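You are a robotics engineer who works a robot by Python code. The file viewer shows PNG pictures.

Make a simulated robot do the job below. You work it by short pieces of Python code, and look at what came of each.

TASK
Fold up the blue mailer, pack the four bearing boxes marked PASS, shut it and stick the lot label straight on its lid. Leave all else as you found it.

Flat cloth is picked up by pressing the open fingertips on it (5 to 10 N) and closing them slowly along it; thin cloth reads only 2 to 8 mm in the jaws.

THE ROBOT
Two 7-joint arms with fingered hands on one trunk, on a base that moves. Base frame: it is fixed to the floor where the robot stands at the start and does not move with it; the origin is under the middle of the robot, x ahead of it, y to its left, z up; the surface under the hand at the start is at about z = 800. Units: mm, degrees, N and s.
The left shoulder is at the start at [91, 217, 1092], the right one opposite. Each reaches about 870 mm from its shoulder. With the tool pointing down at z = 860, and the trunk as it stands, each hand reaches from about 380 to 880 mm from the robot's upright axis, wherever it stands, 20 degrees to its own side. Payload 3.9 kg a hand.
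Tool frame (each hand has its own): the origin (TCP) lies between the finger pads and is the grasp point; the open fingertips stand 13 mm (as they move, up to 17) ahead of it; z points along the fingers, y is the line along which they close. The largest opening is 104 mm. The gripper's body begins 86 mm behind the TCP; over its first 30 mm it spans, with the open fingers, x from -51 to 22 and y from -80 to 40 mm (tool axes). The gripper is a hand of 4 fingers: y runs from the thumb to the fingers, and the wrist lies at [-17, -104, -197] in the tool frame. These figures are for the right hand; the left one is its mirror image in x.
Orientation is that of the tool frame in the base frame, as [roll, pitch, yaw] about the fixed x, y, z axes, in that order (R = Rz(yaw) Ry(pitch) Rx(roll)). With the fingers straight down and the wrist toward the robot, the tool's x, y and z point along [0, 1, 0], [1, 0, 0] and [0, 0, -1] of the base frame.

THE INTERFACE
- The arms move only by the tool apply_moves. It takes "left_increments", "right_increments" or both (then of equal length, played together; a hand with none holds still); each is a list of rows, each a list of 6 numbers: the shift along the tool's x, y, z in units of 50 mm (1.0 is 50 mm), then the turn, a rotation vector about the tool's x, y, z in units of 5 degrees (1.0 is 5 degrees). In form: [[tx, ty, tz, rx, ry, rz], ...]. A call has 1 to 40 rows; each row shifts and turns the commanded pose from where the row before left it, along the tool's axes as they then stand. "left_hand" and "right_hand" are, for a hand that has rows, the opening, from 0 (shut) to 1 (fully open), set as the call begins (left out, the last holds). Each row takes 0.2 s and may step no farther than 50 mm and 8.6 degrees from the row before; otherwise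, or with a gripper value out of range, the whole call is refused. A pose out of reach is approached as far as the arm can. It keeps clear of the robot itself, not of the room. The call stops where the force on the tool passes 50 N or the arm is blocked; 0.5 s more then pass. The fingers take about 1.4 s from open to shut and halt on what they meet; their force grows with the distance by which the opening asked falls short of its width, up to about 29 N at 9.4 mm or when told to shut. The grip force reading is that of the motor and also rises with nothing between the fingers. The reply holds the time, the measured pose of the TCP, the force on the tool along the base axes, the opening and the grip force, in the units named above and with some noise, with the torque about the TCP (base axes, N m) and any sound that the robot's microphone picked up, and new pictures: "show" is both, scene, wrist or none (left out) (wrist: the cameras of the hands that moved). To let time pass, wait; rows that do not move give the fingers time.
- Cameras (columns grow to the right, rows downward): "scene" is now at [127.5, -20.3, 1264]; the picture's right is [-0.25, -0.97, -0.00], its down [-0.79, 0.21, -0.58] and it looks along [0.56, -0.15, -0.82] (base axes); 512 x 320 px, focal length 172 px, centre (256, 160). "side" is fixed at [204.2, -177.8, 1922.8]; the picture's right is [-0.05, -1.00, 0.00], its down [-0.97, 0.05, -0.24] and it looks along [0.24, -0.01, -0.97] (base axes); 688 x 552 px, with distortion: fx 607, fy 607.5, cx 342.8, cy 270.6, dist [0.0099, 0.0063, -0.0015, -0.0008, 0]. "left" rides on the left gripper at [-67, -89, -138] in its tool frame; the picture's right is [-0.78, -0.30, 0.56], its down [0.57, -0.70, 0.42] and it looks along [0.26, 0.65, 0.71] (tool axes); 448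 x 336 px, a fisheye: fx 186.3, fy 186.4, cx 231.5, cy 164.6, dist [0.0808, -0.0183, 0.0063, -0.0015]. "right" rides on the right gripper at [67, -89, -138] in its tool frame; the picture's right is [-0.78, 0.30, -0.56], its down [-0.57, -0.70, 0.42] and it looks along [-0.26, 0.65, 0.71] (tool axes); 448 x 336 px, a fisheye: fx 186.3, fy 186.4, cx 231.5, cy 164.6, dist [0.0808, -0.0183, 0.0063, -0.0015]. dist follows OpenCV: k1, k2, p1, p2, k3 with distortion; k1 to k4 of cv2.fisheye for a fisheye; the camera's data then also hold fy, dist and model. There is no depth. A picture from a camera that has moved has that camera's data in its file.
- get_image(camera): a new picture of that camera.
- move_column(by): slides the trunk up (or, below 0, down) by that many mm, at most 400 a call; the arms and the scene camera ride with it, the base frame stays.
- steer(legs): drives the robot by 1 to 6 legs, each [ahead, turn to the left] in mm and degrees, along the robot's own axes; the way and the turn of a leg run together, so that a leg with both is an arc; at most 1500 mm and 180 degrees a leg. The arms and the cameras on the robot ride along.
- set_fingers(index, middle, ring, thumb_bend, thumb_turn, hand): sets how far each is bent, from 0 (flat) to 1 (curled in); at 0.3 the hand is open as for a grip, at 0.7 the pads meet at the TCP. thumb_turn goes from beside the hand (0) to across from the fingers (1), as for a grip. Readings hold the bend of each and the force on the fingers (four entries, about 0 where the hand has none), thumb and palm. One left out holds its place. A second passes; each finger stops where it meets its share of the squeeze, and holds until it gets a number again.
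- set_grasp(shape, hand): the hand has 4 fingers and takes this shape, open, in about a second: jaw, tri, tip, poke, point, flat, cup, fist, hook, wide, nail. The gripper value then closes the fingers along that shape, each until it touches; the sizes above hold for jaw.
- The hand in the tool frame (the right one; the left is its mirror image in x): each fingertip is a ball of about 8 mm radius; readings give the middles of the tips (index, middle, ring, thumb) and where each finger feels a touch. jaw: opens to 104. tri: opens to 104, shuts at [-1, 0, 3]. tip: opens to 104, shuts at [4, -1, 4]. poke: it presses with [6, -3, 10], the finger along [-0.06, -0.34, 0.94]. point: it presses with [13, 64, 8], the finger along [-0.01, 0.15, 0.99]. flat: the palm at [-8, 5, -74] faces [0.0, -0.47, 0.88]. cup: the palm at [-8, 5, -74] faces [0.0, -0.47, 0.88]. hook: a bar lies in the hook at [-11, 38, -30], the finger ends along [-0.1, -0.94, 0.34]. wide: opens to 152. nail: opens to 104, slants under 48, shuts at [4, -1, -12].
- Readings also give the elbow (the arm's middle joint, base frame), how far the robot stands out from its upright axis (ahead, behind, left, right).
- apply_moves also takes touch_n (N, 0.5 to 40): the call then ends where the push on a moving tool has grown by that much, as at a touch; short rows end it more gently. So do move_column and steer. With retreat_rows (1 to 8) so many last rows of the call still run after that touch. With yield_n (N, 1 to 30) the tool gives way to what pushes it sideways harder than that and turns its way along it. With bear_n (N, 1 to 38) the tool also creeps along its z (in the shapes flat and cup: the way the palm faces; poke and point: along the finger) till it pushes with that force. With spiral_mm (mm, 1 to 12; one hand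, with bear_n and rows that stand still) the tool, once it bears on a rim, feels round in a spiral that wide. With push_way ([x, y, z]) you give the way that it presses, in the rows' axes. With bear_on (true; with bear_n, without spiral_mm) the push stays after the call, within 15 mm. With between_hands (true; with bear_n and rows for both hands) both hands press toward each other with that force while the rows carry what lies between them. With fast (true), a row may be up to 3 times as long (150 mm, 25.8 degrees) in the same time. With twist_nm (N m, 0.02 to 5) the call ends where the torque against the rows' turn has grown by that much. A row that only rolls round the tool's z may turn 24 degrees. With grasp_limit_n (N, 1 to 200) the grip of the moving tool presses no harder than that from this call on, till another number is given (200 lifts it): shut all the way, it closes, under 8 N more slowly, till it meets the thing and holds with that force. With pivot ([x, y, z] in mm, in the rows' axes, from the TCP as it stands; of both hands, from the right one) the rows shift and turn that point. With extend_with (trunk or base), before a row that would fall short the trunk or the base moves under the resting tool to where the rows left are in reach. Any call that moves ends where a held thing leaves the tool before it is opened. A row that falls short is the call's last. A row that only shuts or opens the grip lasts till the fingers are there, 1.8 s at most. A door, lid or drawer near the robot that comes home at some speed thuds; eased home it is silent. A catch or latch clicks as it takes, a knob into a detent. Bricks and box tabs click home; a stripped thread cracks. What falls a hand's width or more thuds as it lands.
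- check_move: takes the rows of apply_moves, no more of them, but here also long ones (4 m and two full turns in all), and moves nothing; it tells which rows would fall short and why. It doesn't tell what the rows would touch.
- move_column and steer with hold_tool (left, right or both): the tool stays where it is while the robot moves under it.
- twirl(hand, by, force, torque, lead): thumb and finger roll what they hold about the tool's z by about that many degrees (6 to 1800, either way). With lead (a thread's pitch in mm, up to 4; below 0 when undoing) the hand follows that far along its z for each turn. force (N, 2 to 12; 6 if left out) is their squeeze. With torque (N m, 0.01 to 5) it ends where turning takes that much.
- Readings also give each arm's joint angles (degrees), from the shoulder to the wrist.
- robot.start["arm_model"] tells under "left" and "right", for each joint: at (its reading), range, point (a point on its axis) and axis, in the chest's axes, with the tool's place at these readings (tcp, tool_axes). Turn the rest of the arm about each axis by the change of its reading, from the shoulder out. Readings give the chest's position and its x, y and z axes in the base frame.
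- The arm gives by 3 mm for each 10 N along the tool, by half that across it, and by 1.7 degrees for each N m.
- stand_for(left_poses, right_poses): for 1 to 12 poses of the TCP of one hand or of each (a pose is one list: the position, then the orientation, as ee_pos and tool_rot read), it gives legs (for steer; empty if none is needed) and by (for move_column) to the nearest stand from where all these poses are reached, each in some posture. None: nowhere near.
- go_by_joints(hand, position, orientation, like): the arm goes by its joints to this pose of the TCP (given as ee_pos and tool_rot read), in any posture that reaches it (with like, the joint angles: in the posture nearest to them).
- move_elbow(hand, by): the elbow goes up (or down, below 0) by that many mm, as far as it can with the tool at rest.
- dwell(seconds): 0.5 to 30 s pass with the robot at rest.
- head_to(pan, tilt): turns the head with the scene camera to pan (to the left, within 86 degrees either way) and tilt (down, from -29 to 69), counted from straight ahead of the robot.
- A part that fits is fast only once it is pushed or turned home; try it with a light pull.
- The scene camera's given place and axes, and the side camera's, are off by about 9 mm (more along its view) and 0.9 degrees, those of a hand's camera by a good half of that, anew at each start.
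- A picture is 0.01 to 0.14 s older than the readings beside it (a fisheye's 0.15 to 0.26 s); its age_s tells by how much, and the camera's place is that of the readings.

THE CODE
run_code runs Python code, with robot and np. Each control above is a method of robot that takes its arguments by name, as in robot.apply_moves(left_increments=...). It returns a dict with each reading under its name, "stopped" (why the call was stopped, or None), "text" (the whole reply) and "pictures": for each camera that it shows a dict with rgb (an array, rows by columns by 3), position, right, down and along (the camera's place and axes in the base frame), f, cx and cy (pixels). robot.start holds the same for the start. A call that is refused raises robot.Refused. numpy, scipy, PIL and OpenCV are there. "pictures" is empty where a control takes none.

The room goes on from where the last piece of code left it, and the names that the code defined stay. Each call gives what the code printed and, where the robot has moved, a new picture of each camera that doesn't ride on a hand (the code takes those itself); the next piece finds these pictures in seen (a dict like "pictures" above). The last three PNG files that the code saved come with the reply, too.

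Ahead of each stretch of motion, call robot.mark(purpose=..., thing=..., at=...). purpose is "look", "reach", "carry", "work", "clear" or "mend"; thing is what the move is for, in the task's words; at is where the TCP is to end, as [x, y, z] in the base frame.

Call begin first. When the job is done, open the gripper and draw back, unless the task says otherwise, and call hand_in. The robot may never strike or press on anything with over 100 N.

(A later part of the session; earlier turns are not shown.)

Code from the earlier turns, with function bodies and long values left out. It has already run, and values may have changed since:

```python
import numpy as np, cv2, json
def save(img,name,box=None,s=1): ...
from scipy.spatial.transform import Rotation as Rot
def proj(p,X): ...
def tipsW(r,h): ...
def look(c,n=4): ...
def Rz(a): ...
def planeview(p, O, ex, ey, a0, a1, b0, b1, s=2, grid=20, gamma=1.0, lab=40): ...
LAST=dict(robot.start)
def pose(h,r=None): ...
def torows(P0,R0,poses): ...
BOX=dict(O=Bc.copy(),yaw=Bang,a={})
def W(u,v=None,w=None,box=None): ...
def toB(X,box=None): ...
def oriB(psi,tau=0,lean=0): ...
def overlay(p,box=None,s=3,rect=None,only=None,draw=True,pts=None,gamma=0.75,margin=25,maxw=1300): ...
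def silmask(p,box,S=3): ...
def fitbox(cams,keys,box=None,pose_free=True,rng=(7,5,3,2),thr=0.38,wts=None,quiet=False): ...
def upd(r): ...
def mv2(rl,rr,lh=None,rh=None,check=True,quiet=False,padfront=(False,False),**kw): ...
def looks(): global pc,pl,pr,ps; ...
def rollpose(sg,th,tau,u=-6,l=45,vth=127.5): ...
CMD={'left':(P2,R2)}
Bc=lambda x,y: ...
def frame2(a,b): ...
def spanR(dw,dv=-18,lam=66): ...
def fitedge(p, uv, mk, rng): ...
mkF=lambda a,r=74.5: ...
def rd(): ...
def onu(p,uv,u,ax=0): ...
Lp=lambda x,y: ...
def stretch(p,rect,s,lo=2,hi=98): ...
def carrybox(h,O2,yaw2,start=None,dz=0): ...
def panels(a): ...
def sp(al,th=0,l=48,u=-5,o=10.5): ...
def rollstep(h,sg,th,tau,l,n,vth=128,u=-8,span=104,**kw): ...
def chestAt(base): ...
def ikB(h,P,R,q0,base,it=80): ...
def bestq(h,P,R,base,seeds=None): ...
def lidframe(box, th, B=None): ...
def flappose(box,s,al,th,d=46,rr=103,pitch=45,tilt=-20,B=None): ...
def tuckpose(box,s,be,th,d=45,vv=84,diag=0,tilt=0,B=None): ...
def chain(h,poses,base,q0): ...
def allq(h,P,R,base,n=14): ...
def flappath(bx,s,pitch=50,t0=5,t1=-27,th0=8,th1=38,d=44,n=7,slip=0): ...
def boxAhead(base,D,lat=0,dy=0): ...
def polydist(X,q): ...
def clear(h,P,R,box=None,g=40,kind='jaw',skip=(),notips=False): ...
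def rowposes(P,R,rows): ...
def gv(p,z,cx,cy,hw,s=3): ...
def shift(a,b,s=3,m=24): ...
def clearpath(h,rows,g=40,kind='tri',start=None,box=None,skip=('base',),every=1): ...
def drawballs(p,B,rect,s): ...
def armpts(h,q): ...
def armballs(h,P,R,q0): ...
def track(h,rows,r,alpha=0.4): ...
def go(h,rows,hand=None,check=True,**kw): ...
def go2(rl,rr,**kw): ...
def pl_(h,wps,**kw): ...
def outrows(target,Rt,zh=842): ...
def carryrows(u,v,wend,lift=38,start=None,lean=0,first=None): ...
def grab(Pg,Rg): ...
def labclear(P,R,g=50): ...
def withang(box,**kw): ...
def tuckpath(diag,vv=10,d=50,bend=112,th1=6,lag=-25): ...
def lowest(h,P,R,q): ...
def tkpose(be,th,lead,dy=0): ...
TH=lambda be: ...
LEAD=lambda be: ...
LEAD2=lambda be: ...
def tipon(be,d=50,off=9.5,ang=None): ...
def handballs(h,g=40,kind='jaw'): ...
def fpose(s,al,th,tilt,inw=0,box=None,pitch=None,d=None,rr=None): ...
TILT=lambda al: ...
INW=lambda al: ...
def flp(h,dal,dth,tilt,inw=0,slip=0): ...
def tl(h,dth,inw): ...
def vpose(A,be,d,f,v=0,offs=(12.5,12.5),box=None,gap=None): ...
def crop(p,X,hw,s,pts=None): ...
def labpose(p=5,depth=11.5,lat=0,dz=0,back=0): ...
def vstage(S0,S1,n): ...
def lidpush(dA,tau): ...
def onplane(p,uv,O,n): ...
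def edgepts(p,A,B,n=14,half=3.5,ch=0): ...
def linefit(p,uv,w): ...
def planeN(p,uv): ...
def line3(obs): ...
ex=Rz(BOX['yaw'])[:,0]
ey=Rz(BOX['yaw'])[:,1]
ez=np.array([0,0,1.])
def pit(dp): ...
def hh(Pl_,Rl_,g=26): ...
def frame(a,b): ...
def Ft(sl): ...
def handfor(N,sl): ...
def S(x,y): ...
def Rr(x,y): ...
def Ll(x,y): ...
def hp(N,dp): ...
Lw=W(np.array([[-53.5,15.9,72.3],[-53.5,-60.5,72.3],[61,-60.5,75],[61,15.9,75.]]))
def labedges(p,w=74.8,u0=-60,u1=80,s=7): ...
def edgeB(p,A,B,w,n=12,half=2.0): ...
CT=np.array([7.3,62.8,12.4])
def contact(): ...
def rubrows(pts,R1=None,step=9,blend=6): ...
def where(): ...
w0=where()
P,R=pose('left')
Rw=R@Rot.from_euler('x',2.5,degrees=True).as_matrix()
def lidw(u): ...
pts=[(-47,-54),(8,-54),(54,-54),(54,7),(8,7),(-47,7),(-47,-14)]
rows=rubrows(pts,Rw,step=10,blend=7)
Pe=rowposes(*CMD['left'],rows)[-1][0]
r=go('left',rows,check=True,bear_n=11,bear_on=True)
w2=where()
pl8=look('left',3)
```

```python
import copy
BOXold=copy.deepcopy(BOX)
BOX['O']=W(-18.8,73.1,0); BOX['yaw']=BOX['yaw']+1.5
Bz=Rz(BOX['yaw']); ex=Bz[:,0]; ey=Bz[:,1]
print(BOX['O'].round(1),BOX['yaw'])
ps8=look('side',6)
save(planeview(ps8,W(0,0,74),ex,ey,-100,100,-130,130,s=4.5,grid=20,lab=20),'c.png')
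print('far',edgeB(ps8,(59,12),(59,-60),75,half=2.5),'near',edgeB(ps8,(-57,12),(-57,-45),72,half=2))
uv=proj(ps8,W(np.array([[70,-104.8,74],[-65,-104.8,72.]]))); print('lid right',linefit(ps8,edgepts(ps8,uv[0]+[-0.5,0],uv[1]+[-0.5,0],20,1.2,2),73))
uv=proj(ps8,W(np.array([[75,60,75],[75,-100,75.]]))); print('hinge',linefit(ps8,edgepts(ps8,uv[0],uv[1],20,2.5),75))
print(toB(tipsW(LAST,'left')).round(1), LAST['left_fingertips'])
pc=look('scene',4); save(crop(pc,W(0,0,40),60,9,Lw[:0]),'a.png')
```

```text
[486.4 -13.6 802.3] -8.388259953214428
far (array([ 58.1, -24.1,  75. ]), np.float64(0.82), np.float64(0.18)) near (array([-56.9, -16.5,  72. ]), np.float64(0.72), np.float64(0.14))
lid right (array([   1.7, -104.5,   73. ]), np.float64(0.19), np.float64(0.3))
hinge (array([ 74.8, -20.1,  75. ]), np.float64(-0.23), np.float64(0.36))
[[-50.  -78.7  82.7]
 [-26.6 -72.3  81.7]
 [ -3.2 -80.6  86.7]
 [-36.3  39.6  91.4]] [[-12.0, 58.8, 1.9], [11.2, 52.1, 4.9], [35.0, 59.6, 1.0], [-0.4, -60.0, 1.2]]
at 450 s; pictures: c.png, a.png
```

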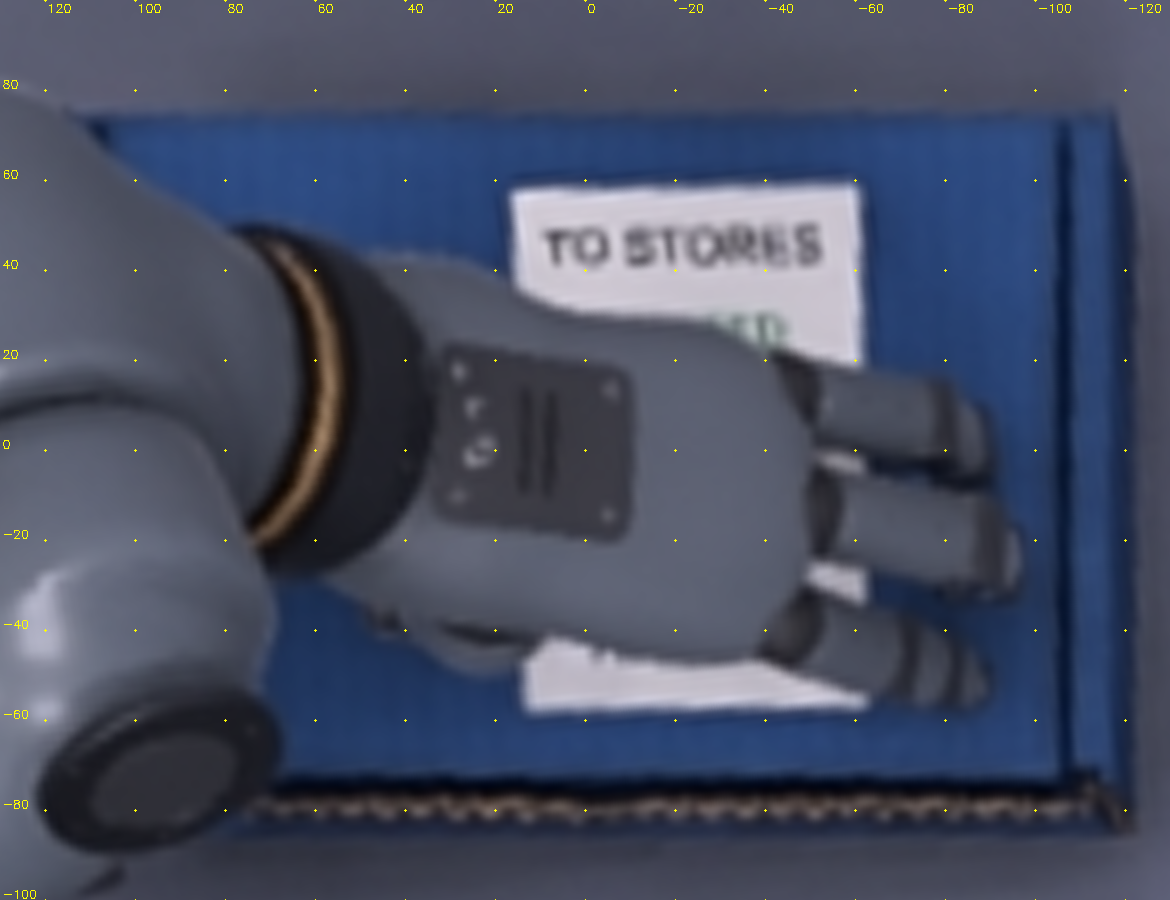

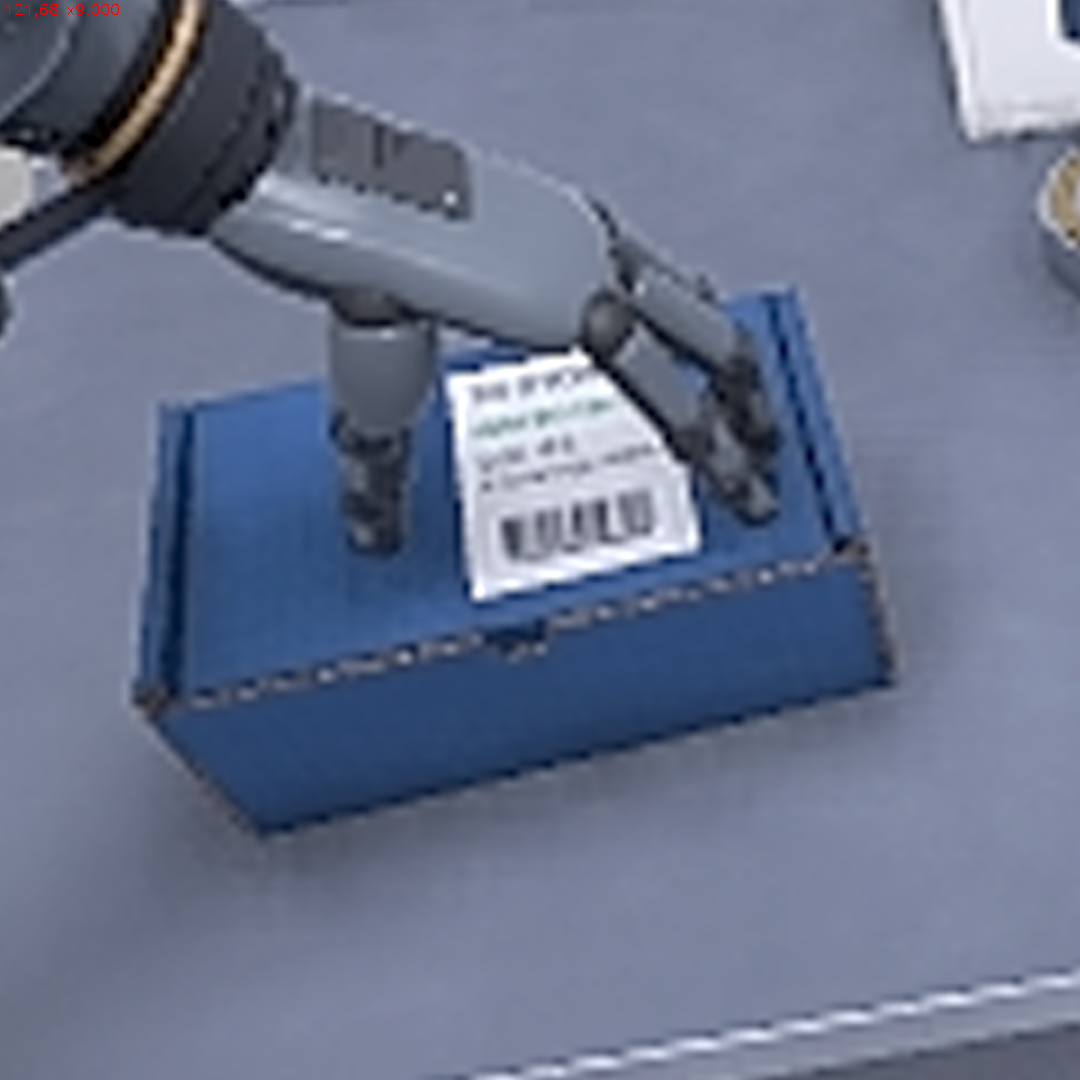

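```python
Rw2=Rz(1.5)@Rw
def hop(u,v,h=15):
    P,R=pose('left'); CMD['left']=(P,R)
    Pe=W(u,v,lidw(u)+5)-Rw2@CT     # the commanded pose lies a few mm under the measured one after bearing
    wps=[(P+ez*(h+4),R),(Pe+ez*(h-2),Rw2),(Pe+ez*2,Rw2)]
    return pl_('left',wps,step=20,blend=9),Pe
def lane(u0,v,u1,purpose):
    rows,Pe=hop(u0,v)
    robot.mark(purpose=purpose,thing='lot label',at=[float(x) for x in Pe.round()])
    r=go('left',rows,quiet=True); c=contact(); print('over',c.round(1),r['left_finger forces'],r['left_fingertips'][1])
    if not (abs(c[0]-u0)<5 and abs(c[1]-v)<5 and -1.5<c[2]-lidw(u0)<12): return r,False
    P,R=pose('left'); gap=max(c[2]-lidw(u0)-1.0,0)
    robot.mark(purpose='work',thing='lot label',at=[float(x) for x in (W(u1,v,lidw(u1))-Rw2@CT).round()])
    down=[(W(u0,v,c[2]-gap*t)-Rw2@CT,Rw2) for t in (0.6,1,1,1)]
    us=np.r_[u0-4,np.linspace(u0-12,u1+4,11),u1]
    poses=down+[(W(u,v,c[2]-gap+lidw(u)-lidw(u0))-Rw2@CT,Rw2) for u in us]
    CMD['left']=(P,R)
    r=go('left',torows(P,R,poses),check=False,bear_n=10)
    print(contact().round(1),r['left_fingertips'][1]); return r,True
r,ok=lane(52,-51,-46,'mend')
ps8=look('side',4); pl8=look('left',3)
Lw=W(np.array([[-57,14,72],[-57,-62,72],[58,-61,75],[58,15.5,75.]]))
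save(crop(pl8,Lw.mean(0),100,5,Lw),'b.png'); save(planeview(ps8,W(0,0,74),ex,ey,-100,100,-130,130,s=4.5,grid=20,lab=20),'c.png')
```

```text
over [ 50.8 -52.9  75.2] [0.1, 4.7, 0.0, 0.1, 0.0, 0.0] [10.5, 59.2, 4.3]
t=455.9 stopped=None
left pos [436.1, 4.0, 888.1] rot [-177.5, -4.0, -7.4] F [3.1, -0.3, 11.1] T [-0.67, -0.03, 0.2] gap 94.9 grip 0.0 ff [0.0, 10.6, 0.2, 0.0, 0.0, 0.0] q [50, 57, -36, 109, 94, -78, -34]
left_touch: [None, [7.5, 62.9, 11.3], None, None]
left joints allow a turn about the tool's z of: [150.0, -180.0]
[-42.9 -52.   71.2] [10.8, 59.6, 3.4]
at 457 s; pictures: scene, side, b.png, c.png
```

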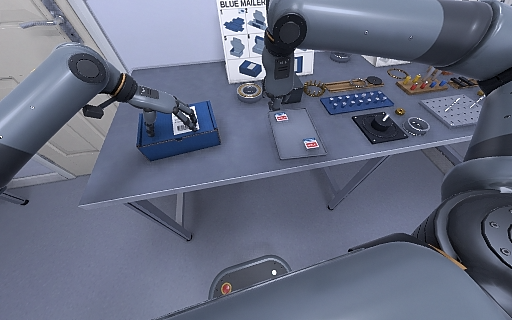

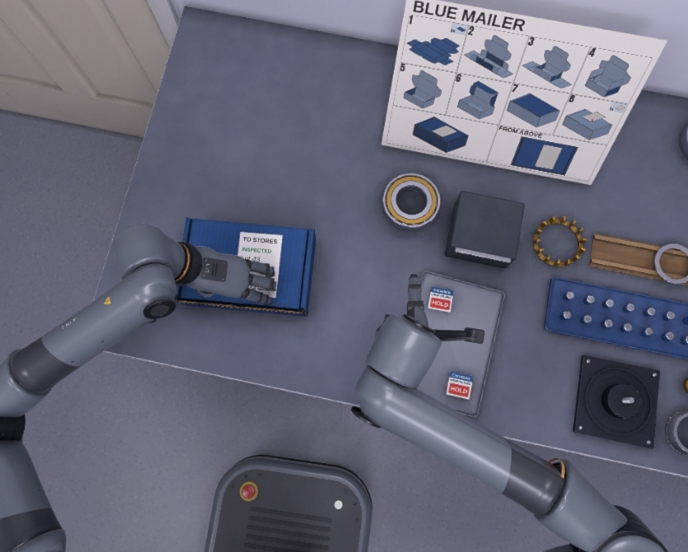

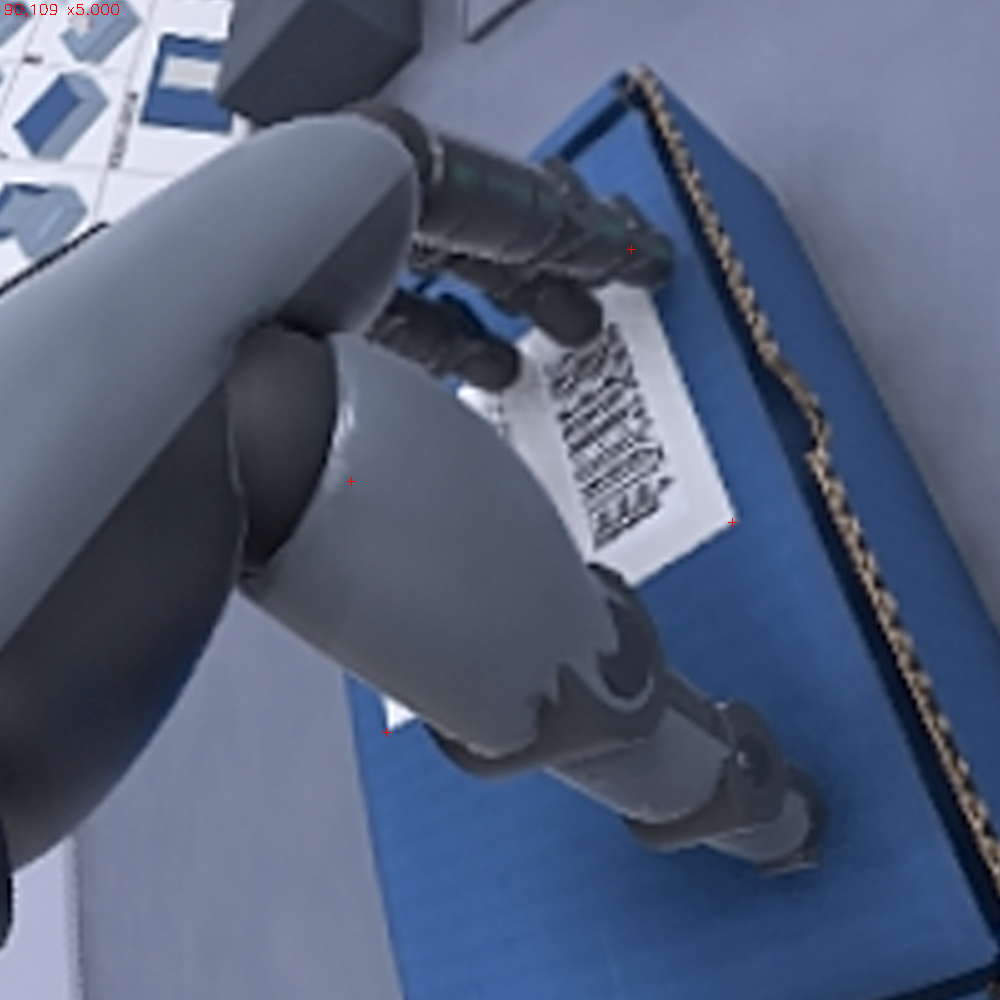

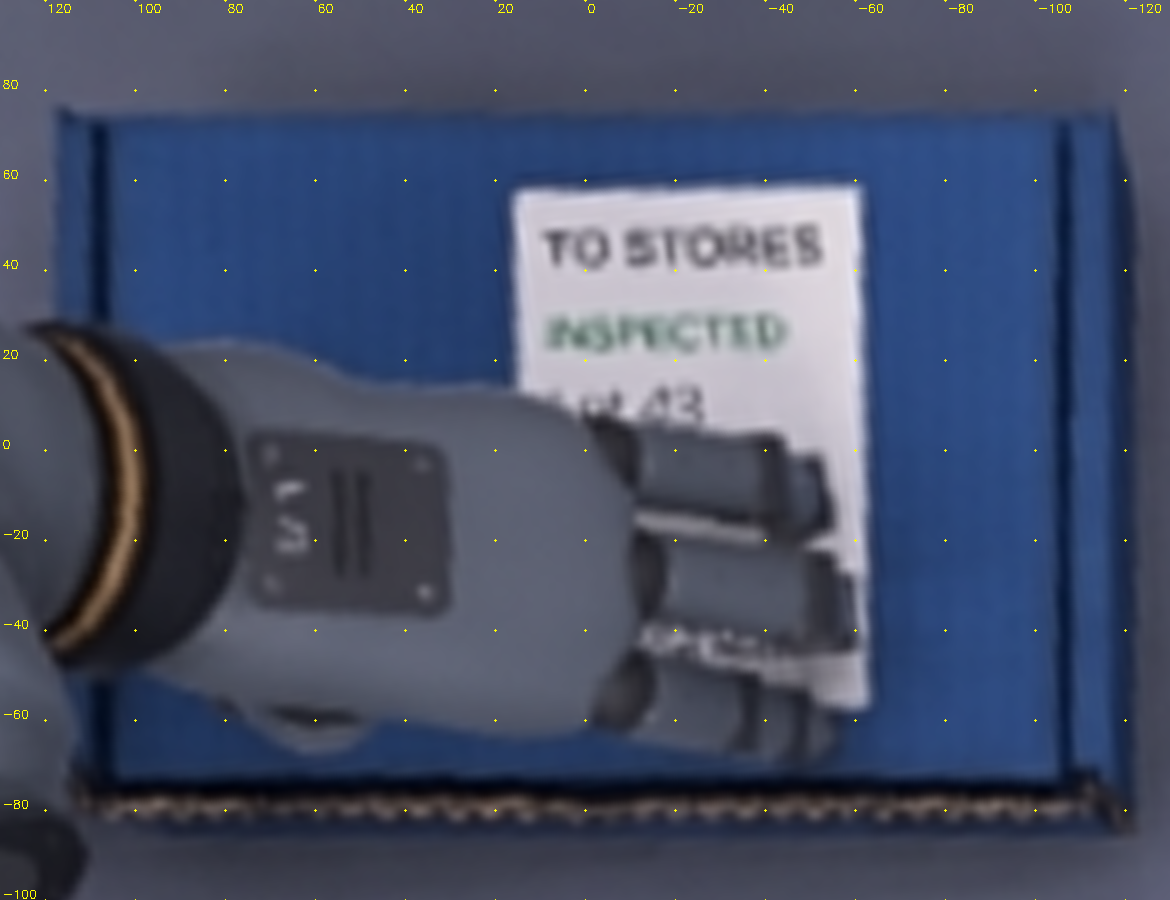

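```python
print(toB(tipsW(LAST,'left')).round(1), Rot.from_matrix(Rw2).as_euler('xyz',degrees=True).round(1), Rot.from_matrix(pose('left')[1]).as_euler('xyz',degrees=True).round(1))
Rw2=oriB(-90,-7.5,3.0); print(Rot.from_matrix(Rw2).as_euler('xyz',degrees=True).round(1))
def hop(u,v,h=16):
    P,R=pose('left'); CMD['left']=(P,R)
    Pe=W(u,v,lidw(u)+7)-Rw2@CT
    wps=[(P+ez*(h+4),R),(Pe+ez*(h-4),Rw2),(Pe+ez*2,Rw2)]
    return pl_('left',wps,step=20,blend=9),Pe
r,ok=lane(52,4,-47,'reach')
print(toB(tipsW(r,'left')).round(1))
ps8=look('side',4); pl8=look('left',3)
save(crop(pl8,Lw.mean(0),100,5,Lw),'b.png'); save(planeview(ps8,W(0,0,74),ex,ey,-100,100,-130,130,s=4.5,grid=20,lab=20),'c.png')
```

```text
[[-62.9 -48.8  80.5]
 [-40.1 -49.1  80.6]
 [-16.1 -48.8  84.7]
 [-53.8  70.   87.2]] [-176.5   -3.5   -8.4] [-177.5   -4.    -7.4]
[-172.5   -3.    -8.8]
over [50.2  3.4 76.3] [0.0, 0.0, 0.0, 0.0, 0.0, 0.0] [10.8, 59.6, 3.4]
t=463.1 stopped=None
left pos [443.0, 58.8, 891.9] rot [-173.9, -3.7, -8.3] F [2.3, 0.2, 10.7] T [-0.64, -0.02, 0.19] gap 95.0 grip 0.1 ff [0.0, 10.3, 0.0, 0.1, 0.0, 0.1] q [48, 61, -32, 108, 97, -82, -39]
left_touch: [None, [6.8, 61.9, 11.9], None, None]
left joints allow a turn about the tool's z of: [150.0, -180.0]
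[-44.9   4.2  71.1] [10.2, 59.0, 3.7]
[[-64.8   7.   80.7]
 [-42.6   7.   80.3]
 [-18.    6.2  84.5]
 [-53.4 125.9  96.1]]
at 464 s; pictures: scene, side, b.png, c.png
```

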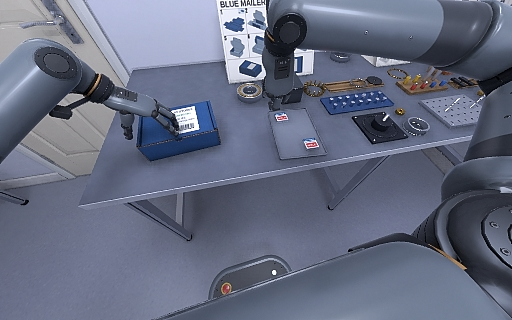

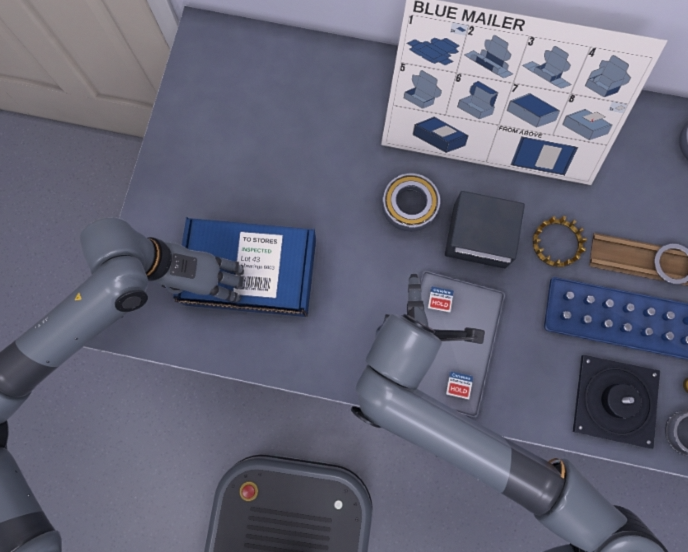

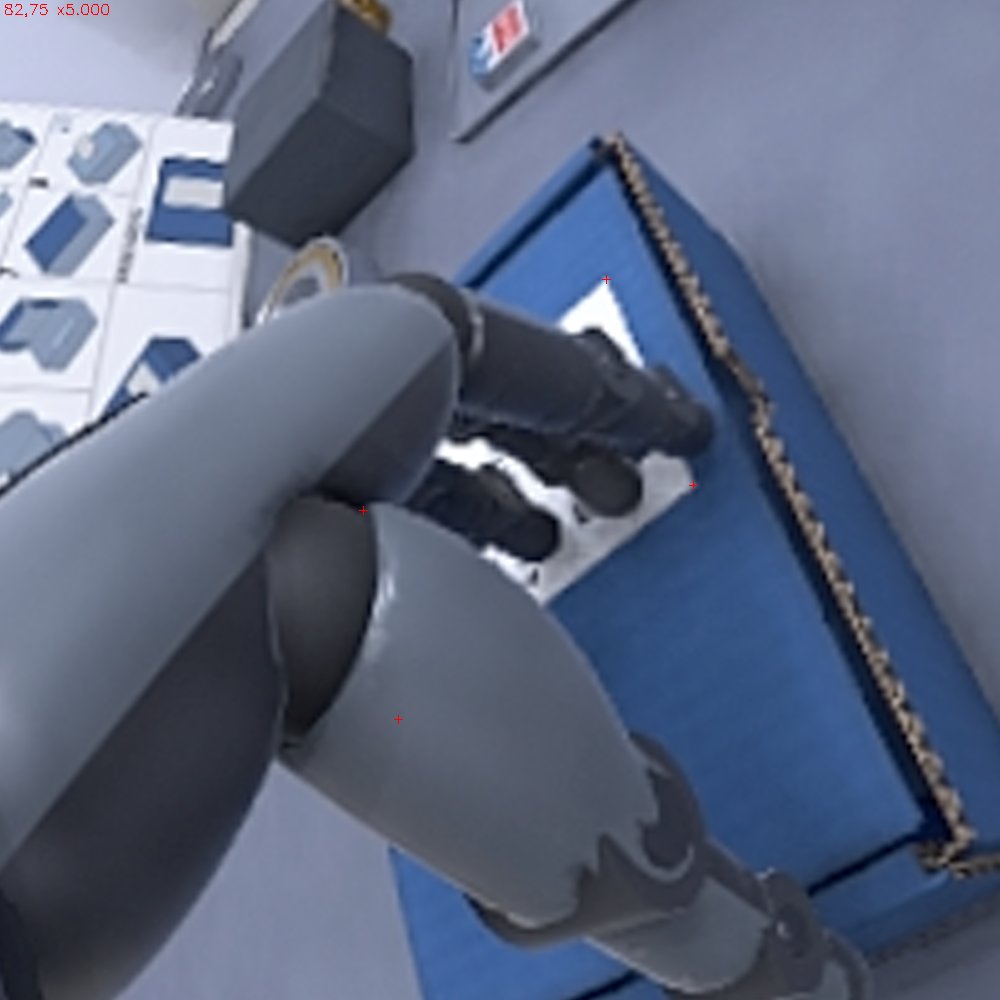

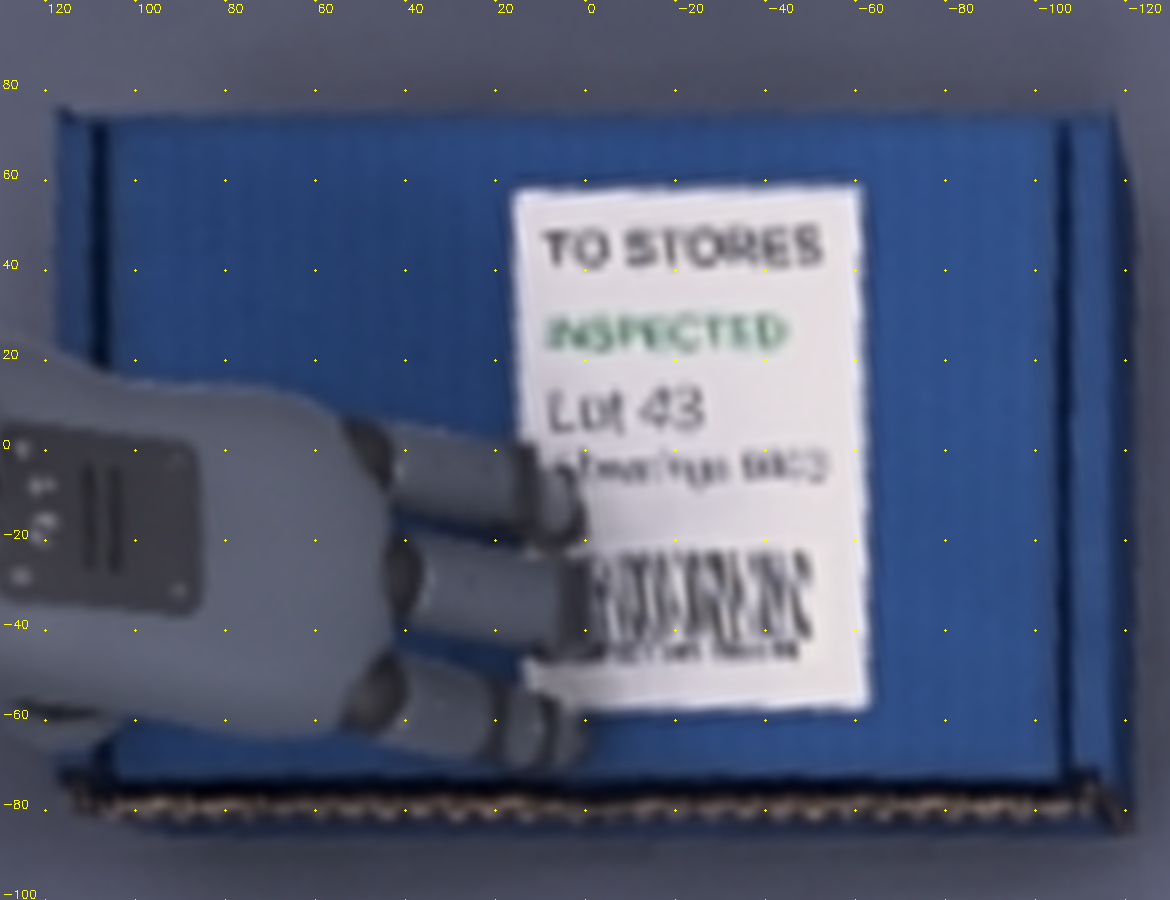

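```python
P,R=pose('left'); CMD['left']=(P,R)
Pfin=P+ex*20+ey*150+ez*135
Pm=P+ex*8+ey*48+ez*62
rows=pl_('left',[(P+ez*26,R),(Pm,R)],step=22,blend=14,ease=False)
robot.mark(purpose='clear',thing='lot label',at=[float(x) for x in Pfin.round()])
r=go('left',rows)
ps8=look('side',6); pl8=look('left',6); pc=look('scene',6)
save(overlay(pl8,rect=(130,40,380,270),s=4.6,draw=False),'b.png'); save(planeview(ps8,W(0,0,74),ex,ey,-100,100,-130,130,s=4.5,grid=20,lab=20),'c.png')
save(crop(pc,W(0,0,40),60,9,Lw[:0]),'a.png')
```

```text
t=465.7 stopped=None
left pos [458.7, 103.3, 948.1] rot [-172.5, -2.6, -8.7] F [0.3, -0.5, -0.5] T [0.0, -0.02, 0.01] gap 95.0 grip 0.0 ff [0.0, 0.0, 0.0, 0.1, 0.0, 0.0] q [52, 64, -27, 103, 103, -91, -42]
left joints allow a turn about the tool's z of: [140.0, -200.0]
at 468 s; pictures: scene, side, b.png, c.png, a.png
```

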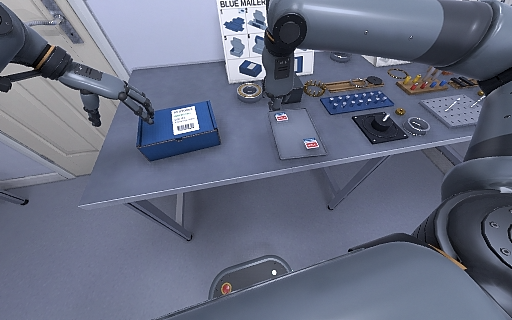

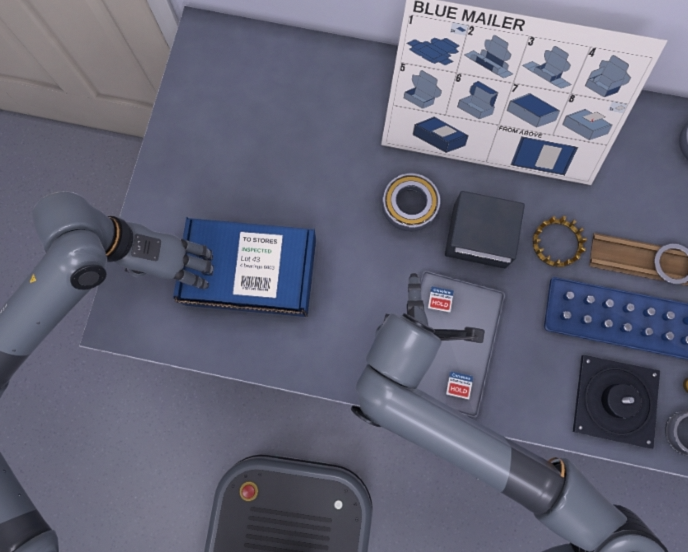

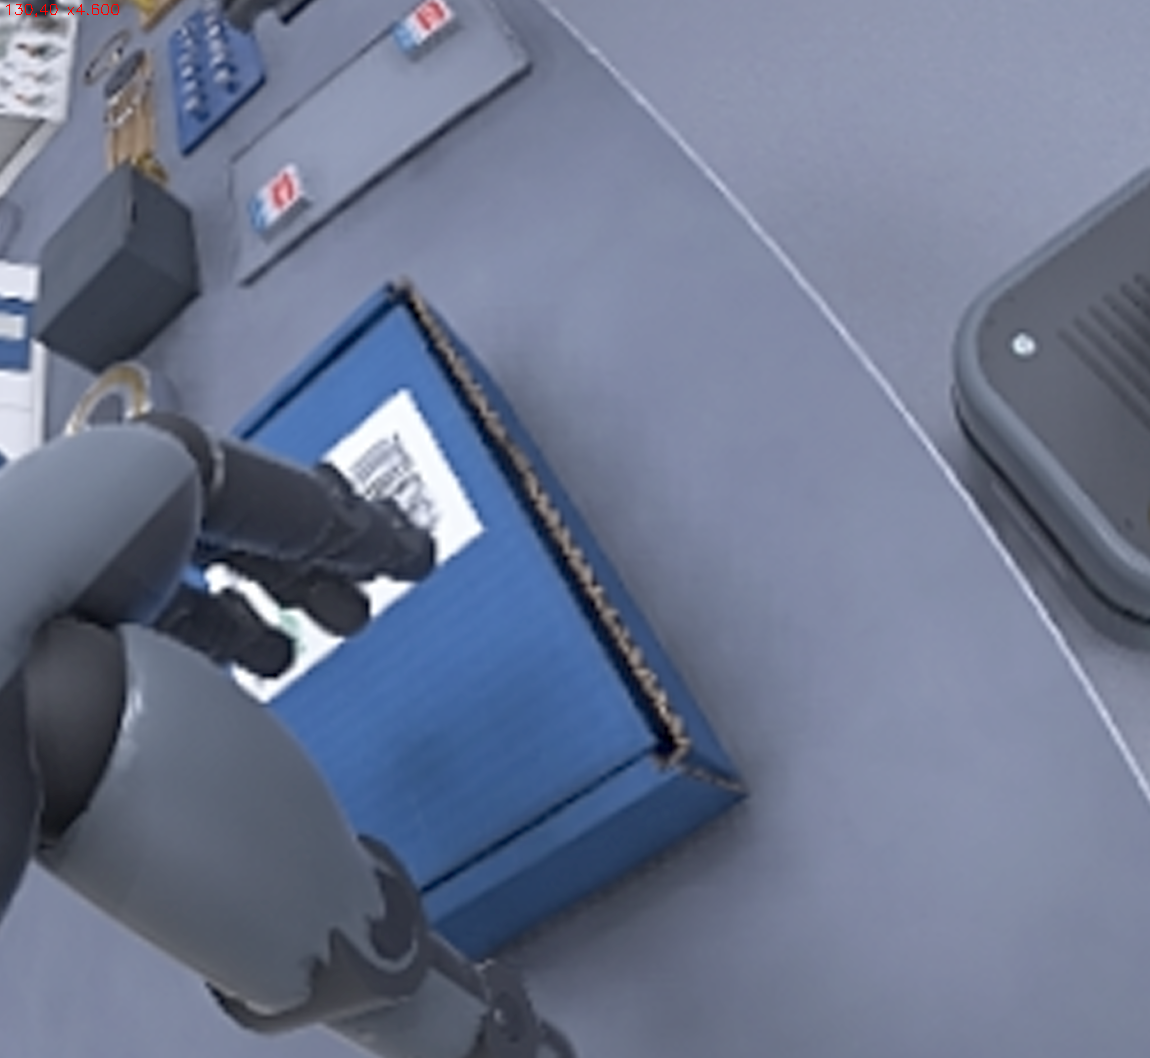

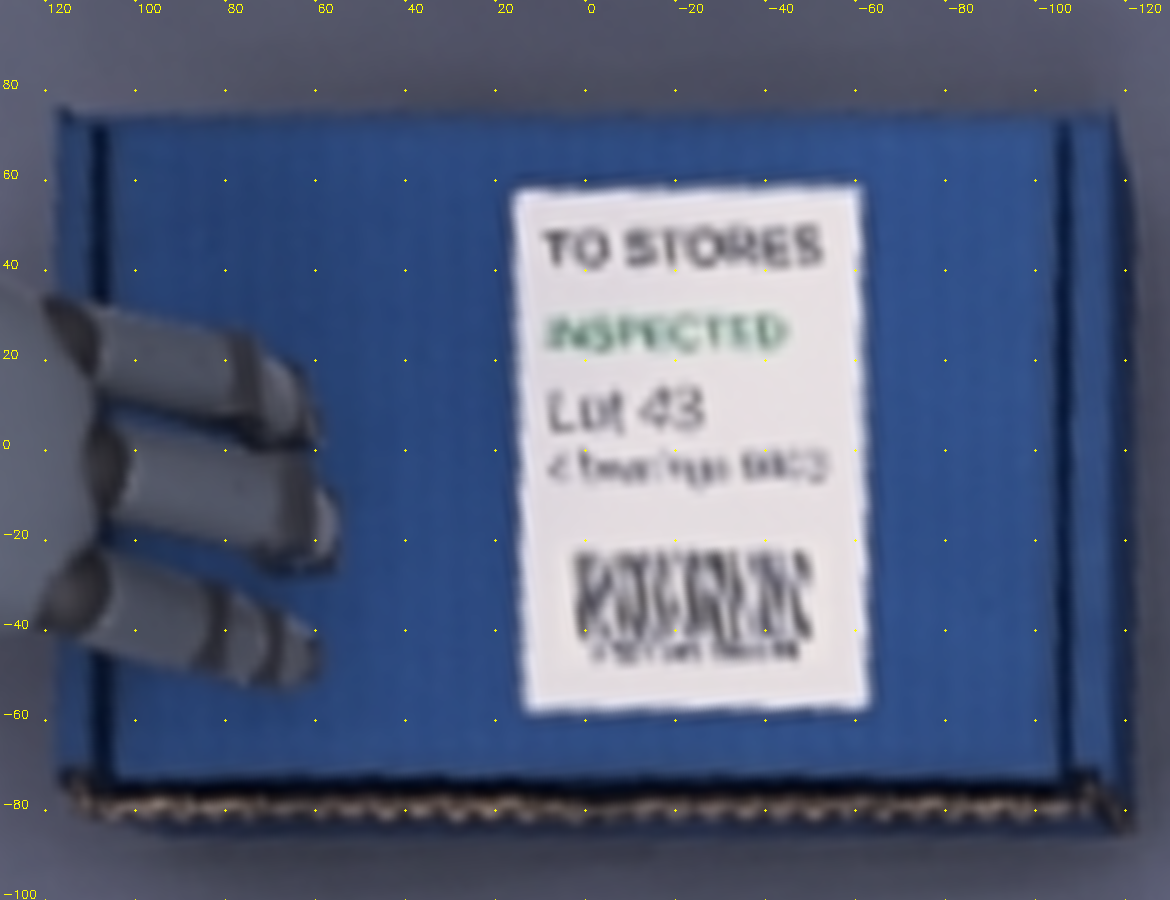

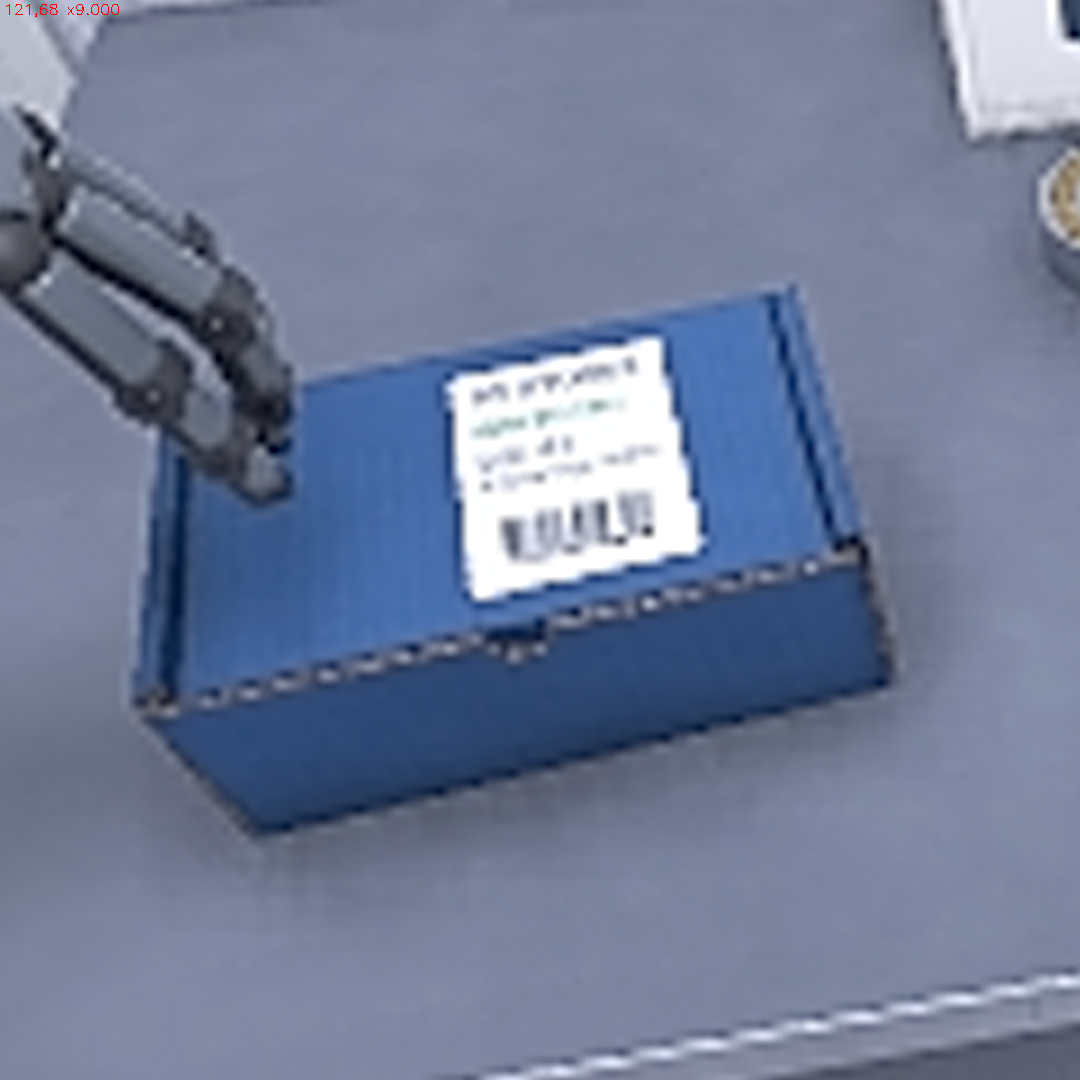

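```python
CMD['left']=pose('left')
rows=pl_('left',[(Pfin,CMD['left'][1])],step=30)
robot.mark(purpose='clear',thing='blue mailer',at=[float(x) for x in Pfin.round()])
r=go('left',rows,1.0)
pA=look('side',6); cA=look('scene',6); lA=look('left',6)
g=upd(robot.dwell(seconds=5)); print(g['text'][:0], {k:v for k,v in g.items() if 'sound' in k or 'touch' in k})
pB=look('side',6); cB=look('scene',6); lB=look('left',6)
for nm,p in (('A',pA),('B',pB)):
    uv=proj(p,W(np.array([[70,-104.8,74],[-65,-104.8,72.]]))); lr=linefit(p,edgepts(p,uv[0]+[-0.5,0],uv[1]+[-0.5,0],20,1.2,2),73)
    uv=proj(p,W(np.array([[-72.5,95,72],[-72.5,-95,72.]]))); lf=linefit(p,edgepts(p,uv[0],uv[1],24,1.4,2),72)
    print(nm,'far',edgeB(p,(58,14),(58,-60),75),'near',edgeB(p,(-57,13),(-57,-61),72),'L',edgeB(p,(-55,14),(56,15.5),73.5,20),'R',edgeB(p,(-55,-62),(56,-61),73.5,20),'\n  lid right',lr,'lid front',lf)
s0=robot.start['pictures']['side']['rgb']
save(np.hstack([s0,np.clip(pB['rgb'],0,255).astype(np.uint8)]),'a.png')
d=np.abs(s0.astype(float)-pB['rgb']).mean(2); save(cv2.resize(np.clip(d*4,0,255).astype(np.uint8),None,fx=1.6,fy=1.6)[:,:,None].repeat(3,2),'b.png')
save(crop(lB,W(0,0,60),75,7,Lw[:0]),'c.png')
```

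```text
t=470.0 stopped=None
left pos [482.1, 205.1, 1027.2] rot [-172.5, -2.6, -8.8] F [-0.8, -0.4, -0.1] T [0.01, 0.02, -0.01] gap 95.0 grip 0.0 ff [0.0, 0.1, 0.0, 0.0, 0.0, 0.1] q [57, 70, -21, 89, 110, -104, -52]
left joints allow a turn about the tool's z of: [110.0, -240.0]
 {}
A far (array([ 57.7, -23. ,  75. ]), np.float64(0.86), np.float64(0.2)) near (array([-57., -24.,  72.]), np.float64(0.67), np.float64(0.14)) L (array([ 0. , 14.8, 73.5]), np.float64(0.99), np.float64(0.22)) R (array([  0. , -61.9,  73.5]), np.float64(0.99), np.float64(0.22)) 
  lid right (array([   1.7, -104.4,   73. ]), np.float64(0.17), np.float64(0.27)) lid front (array([-72.4,  -0.1,  72. ]), np.float64(-0.03), np.float64(0.26))
B far (array([ 57.7, -23. ,  75. ]), np.float64(0.87), np.float64(0.19)) near (array([-57., -24.,  72.]), np.float64(0.67), np.float64(0.14)) L (array([ 0. , 14.8, 73.5]), np.float64(0.99), np.float64(0.21)) R (array([  0. , -61.9,  73.5]), np.float64(0.99), np.float64(0.22)) 
  lid right (array([   1.7, -104.4,   73. ]), np.float64(0.16), np.float64(0.29)) lid front (array([-72.4,  -0.1,  72. ]), np.float64(-0.03), np.float64(0.27))
at 479 s; pictures: scene, side, a.png, b.png, c.png
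```

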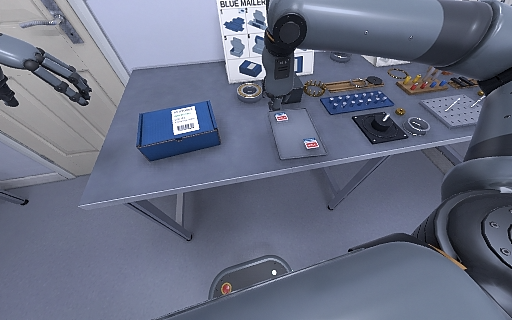

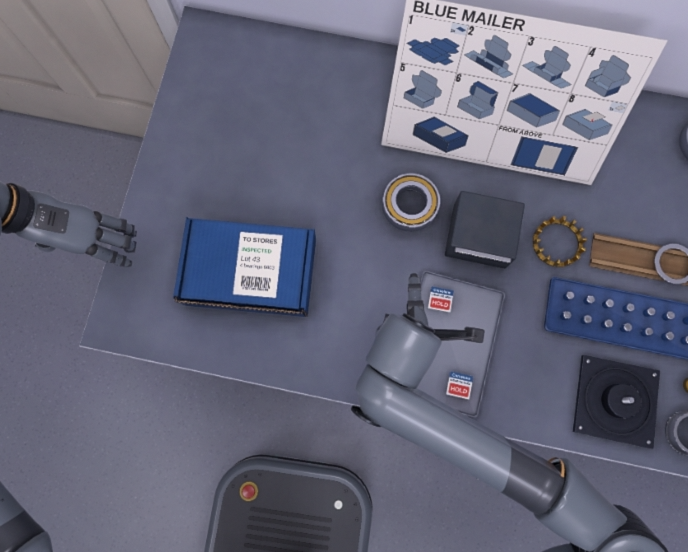

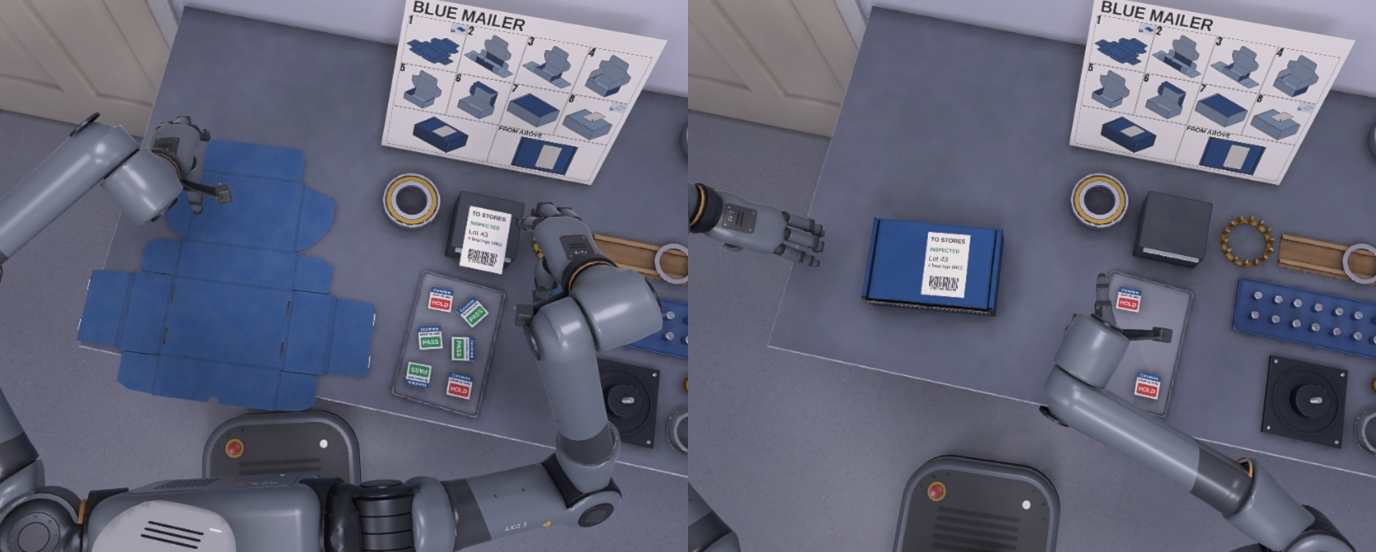

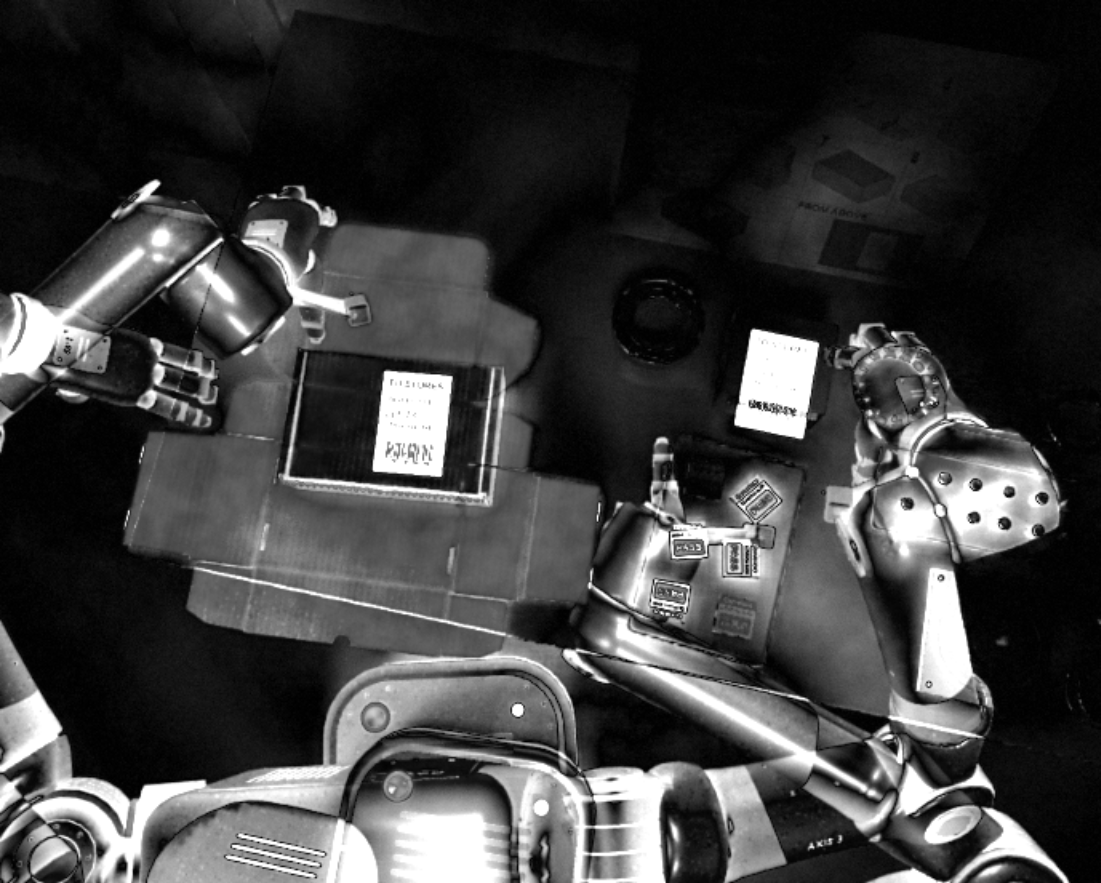

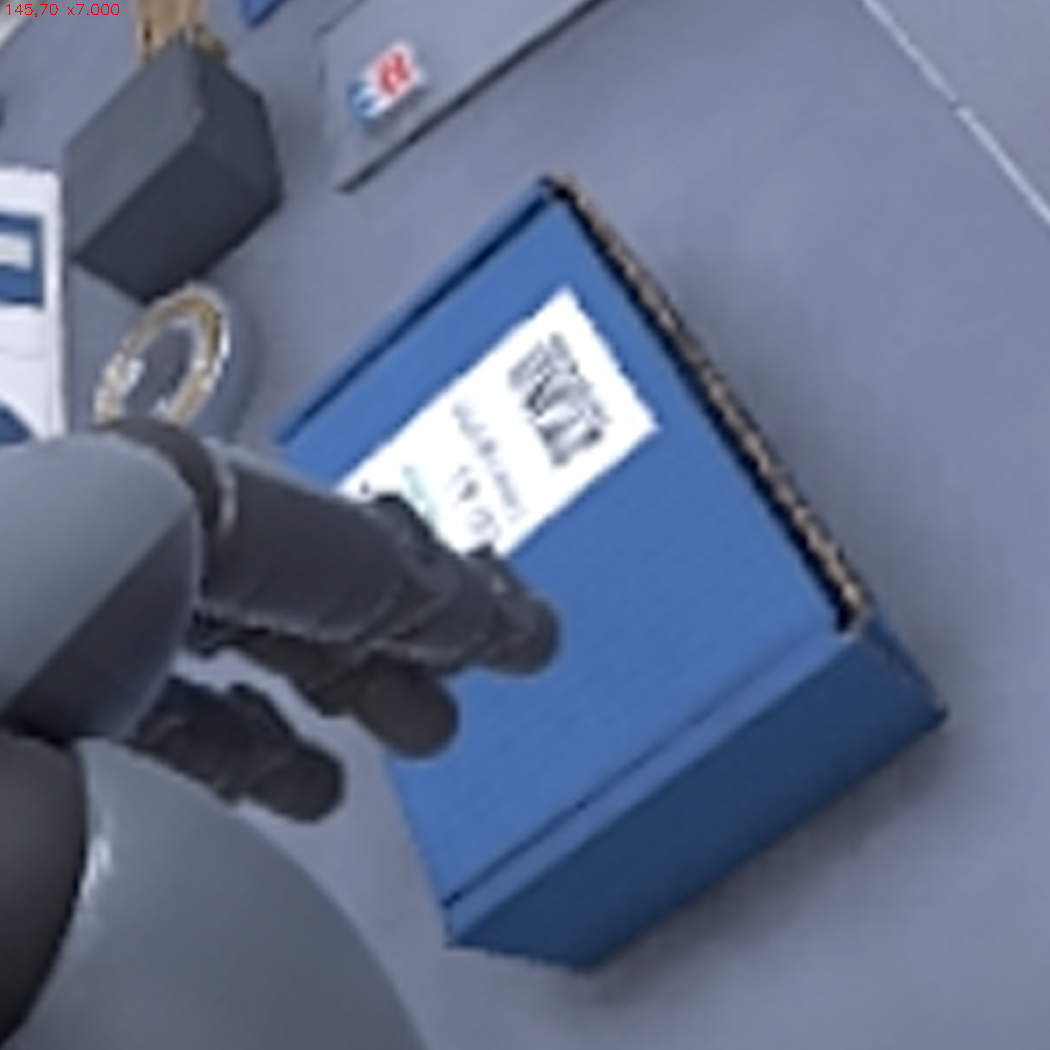

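Request:
hand_in()

```text
Handed in.
```

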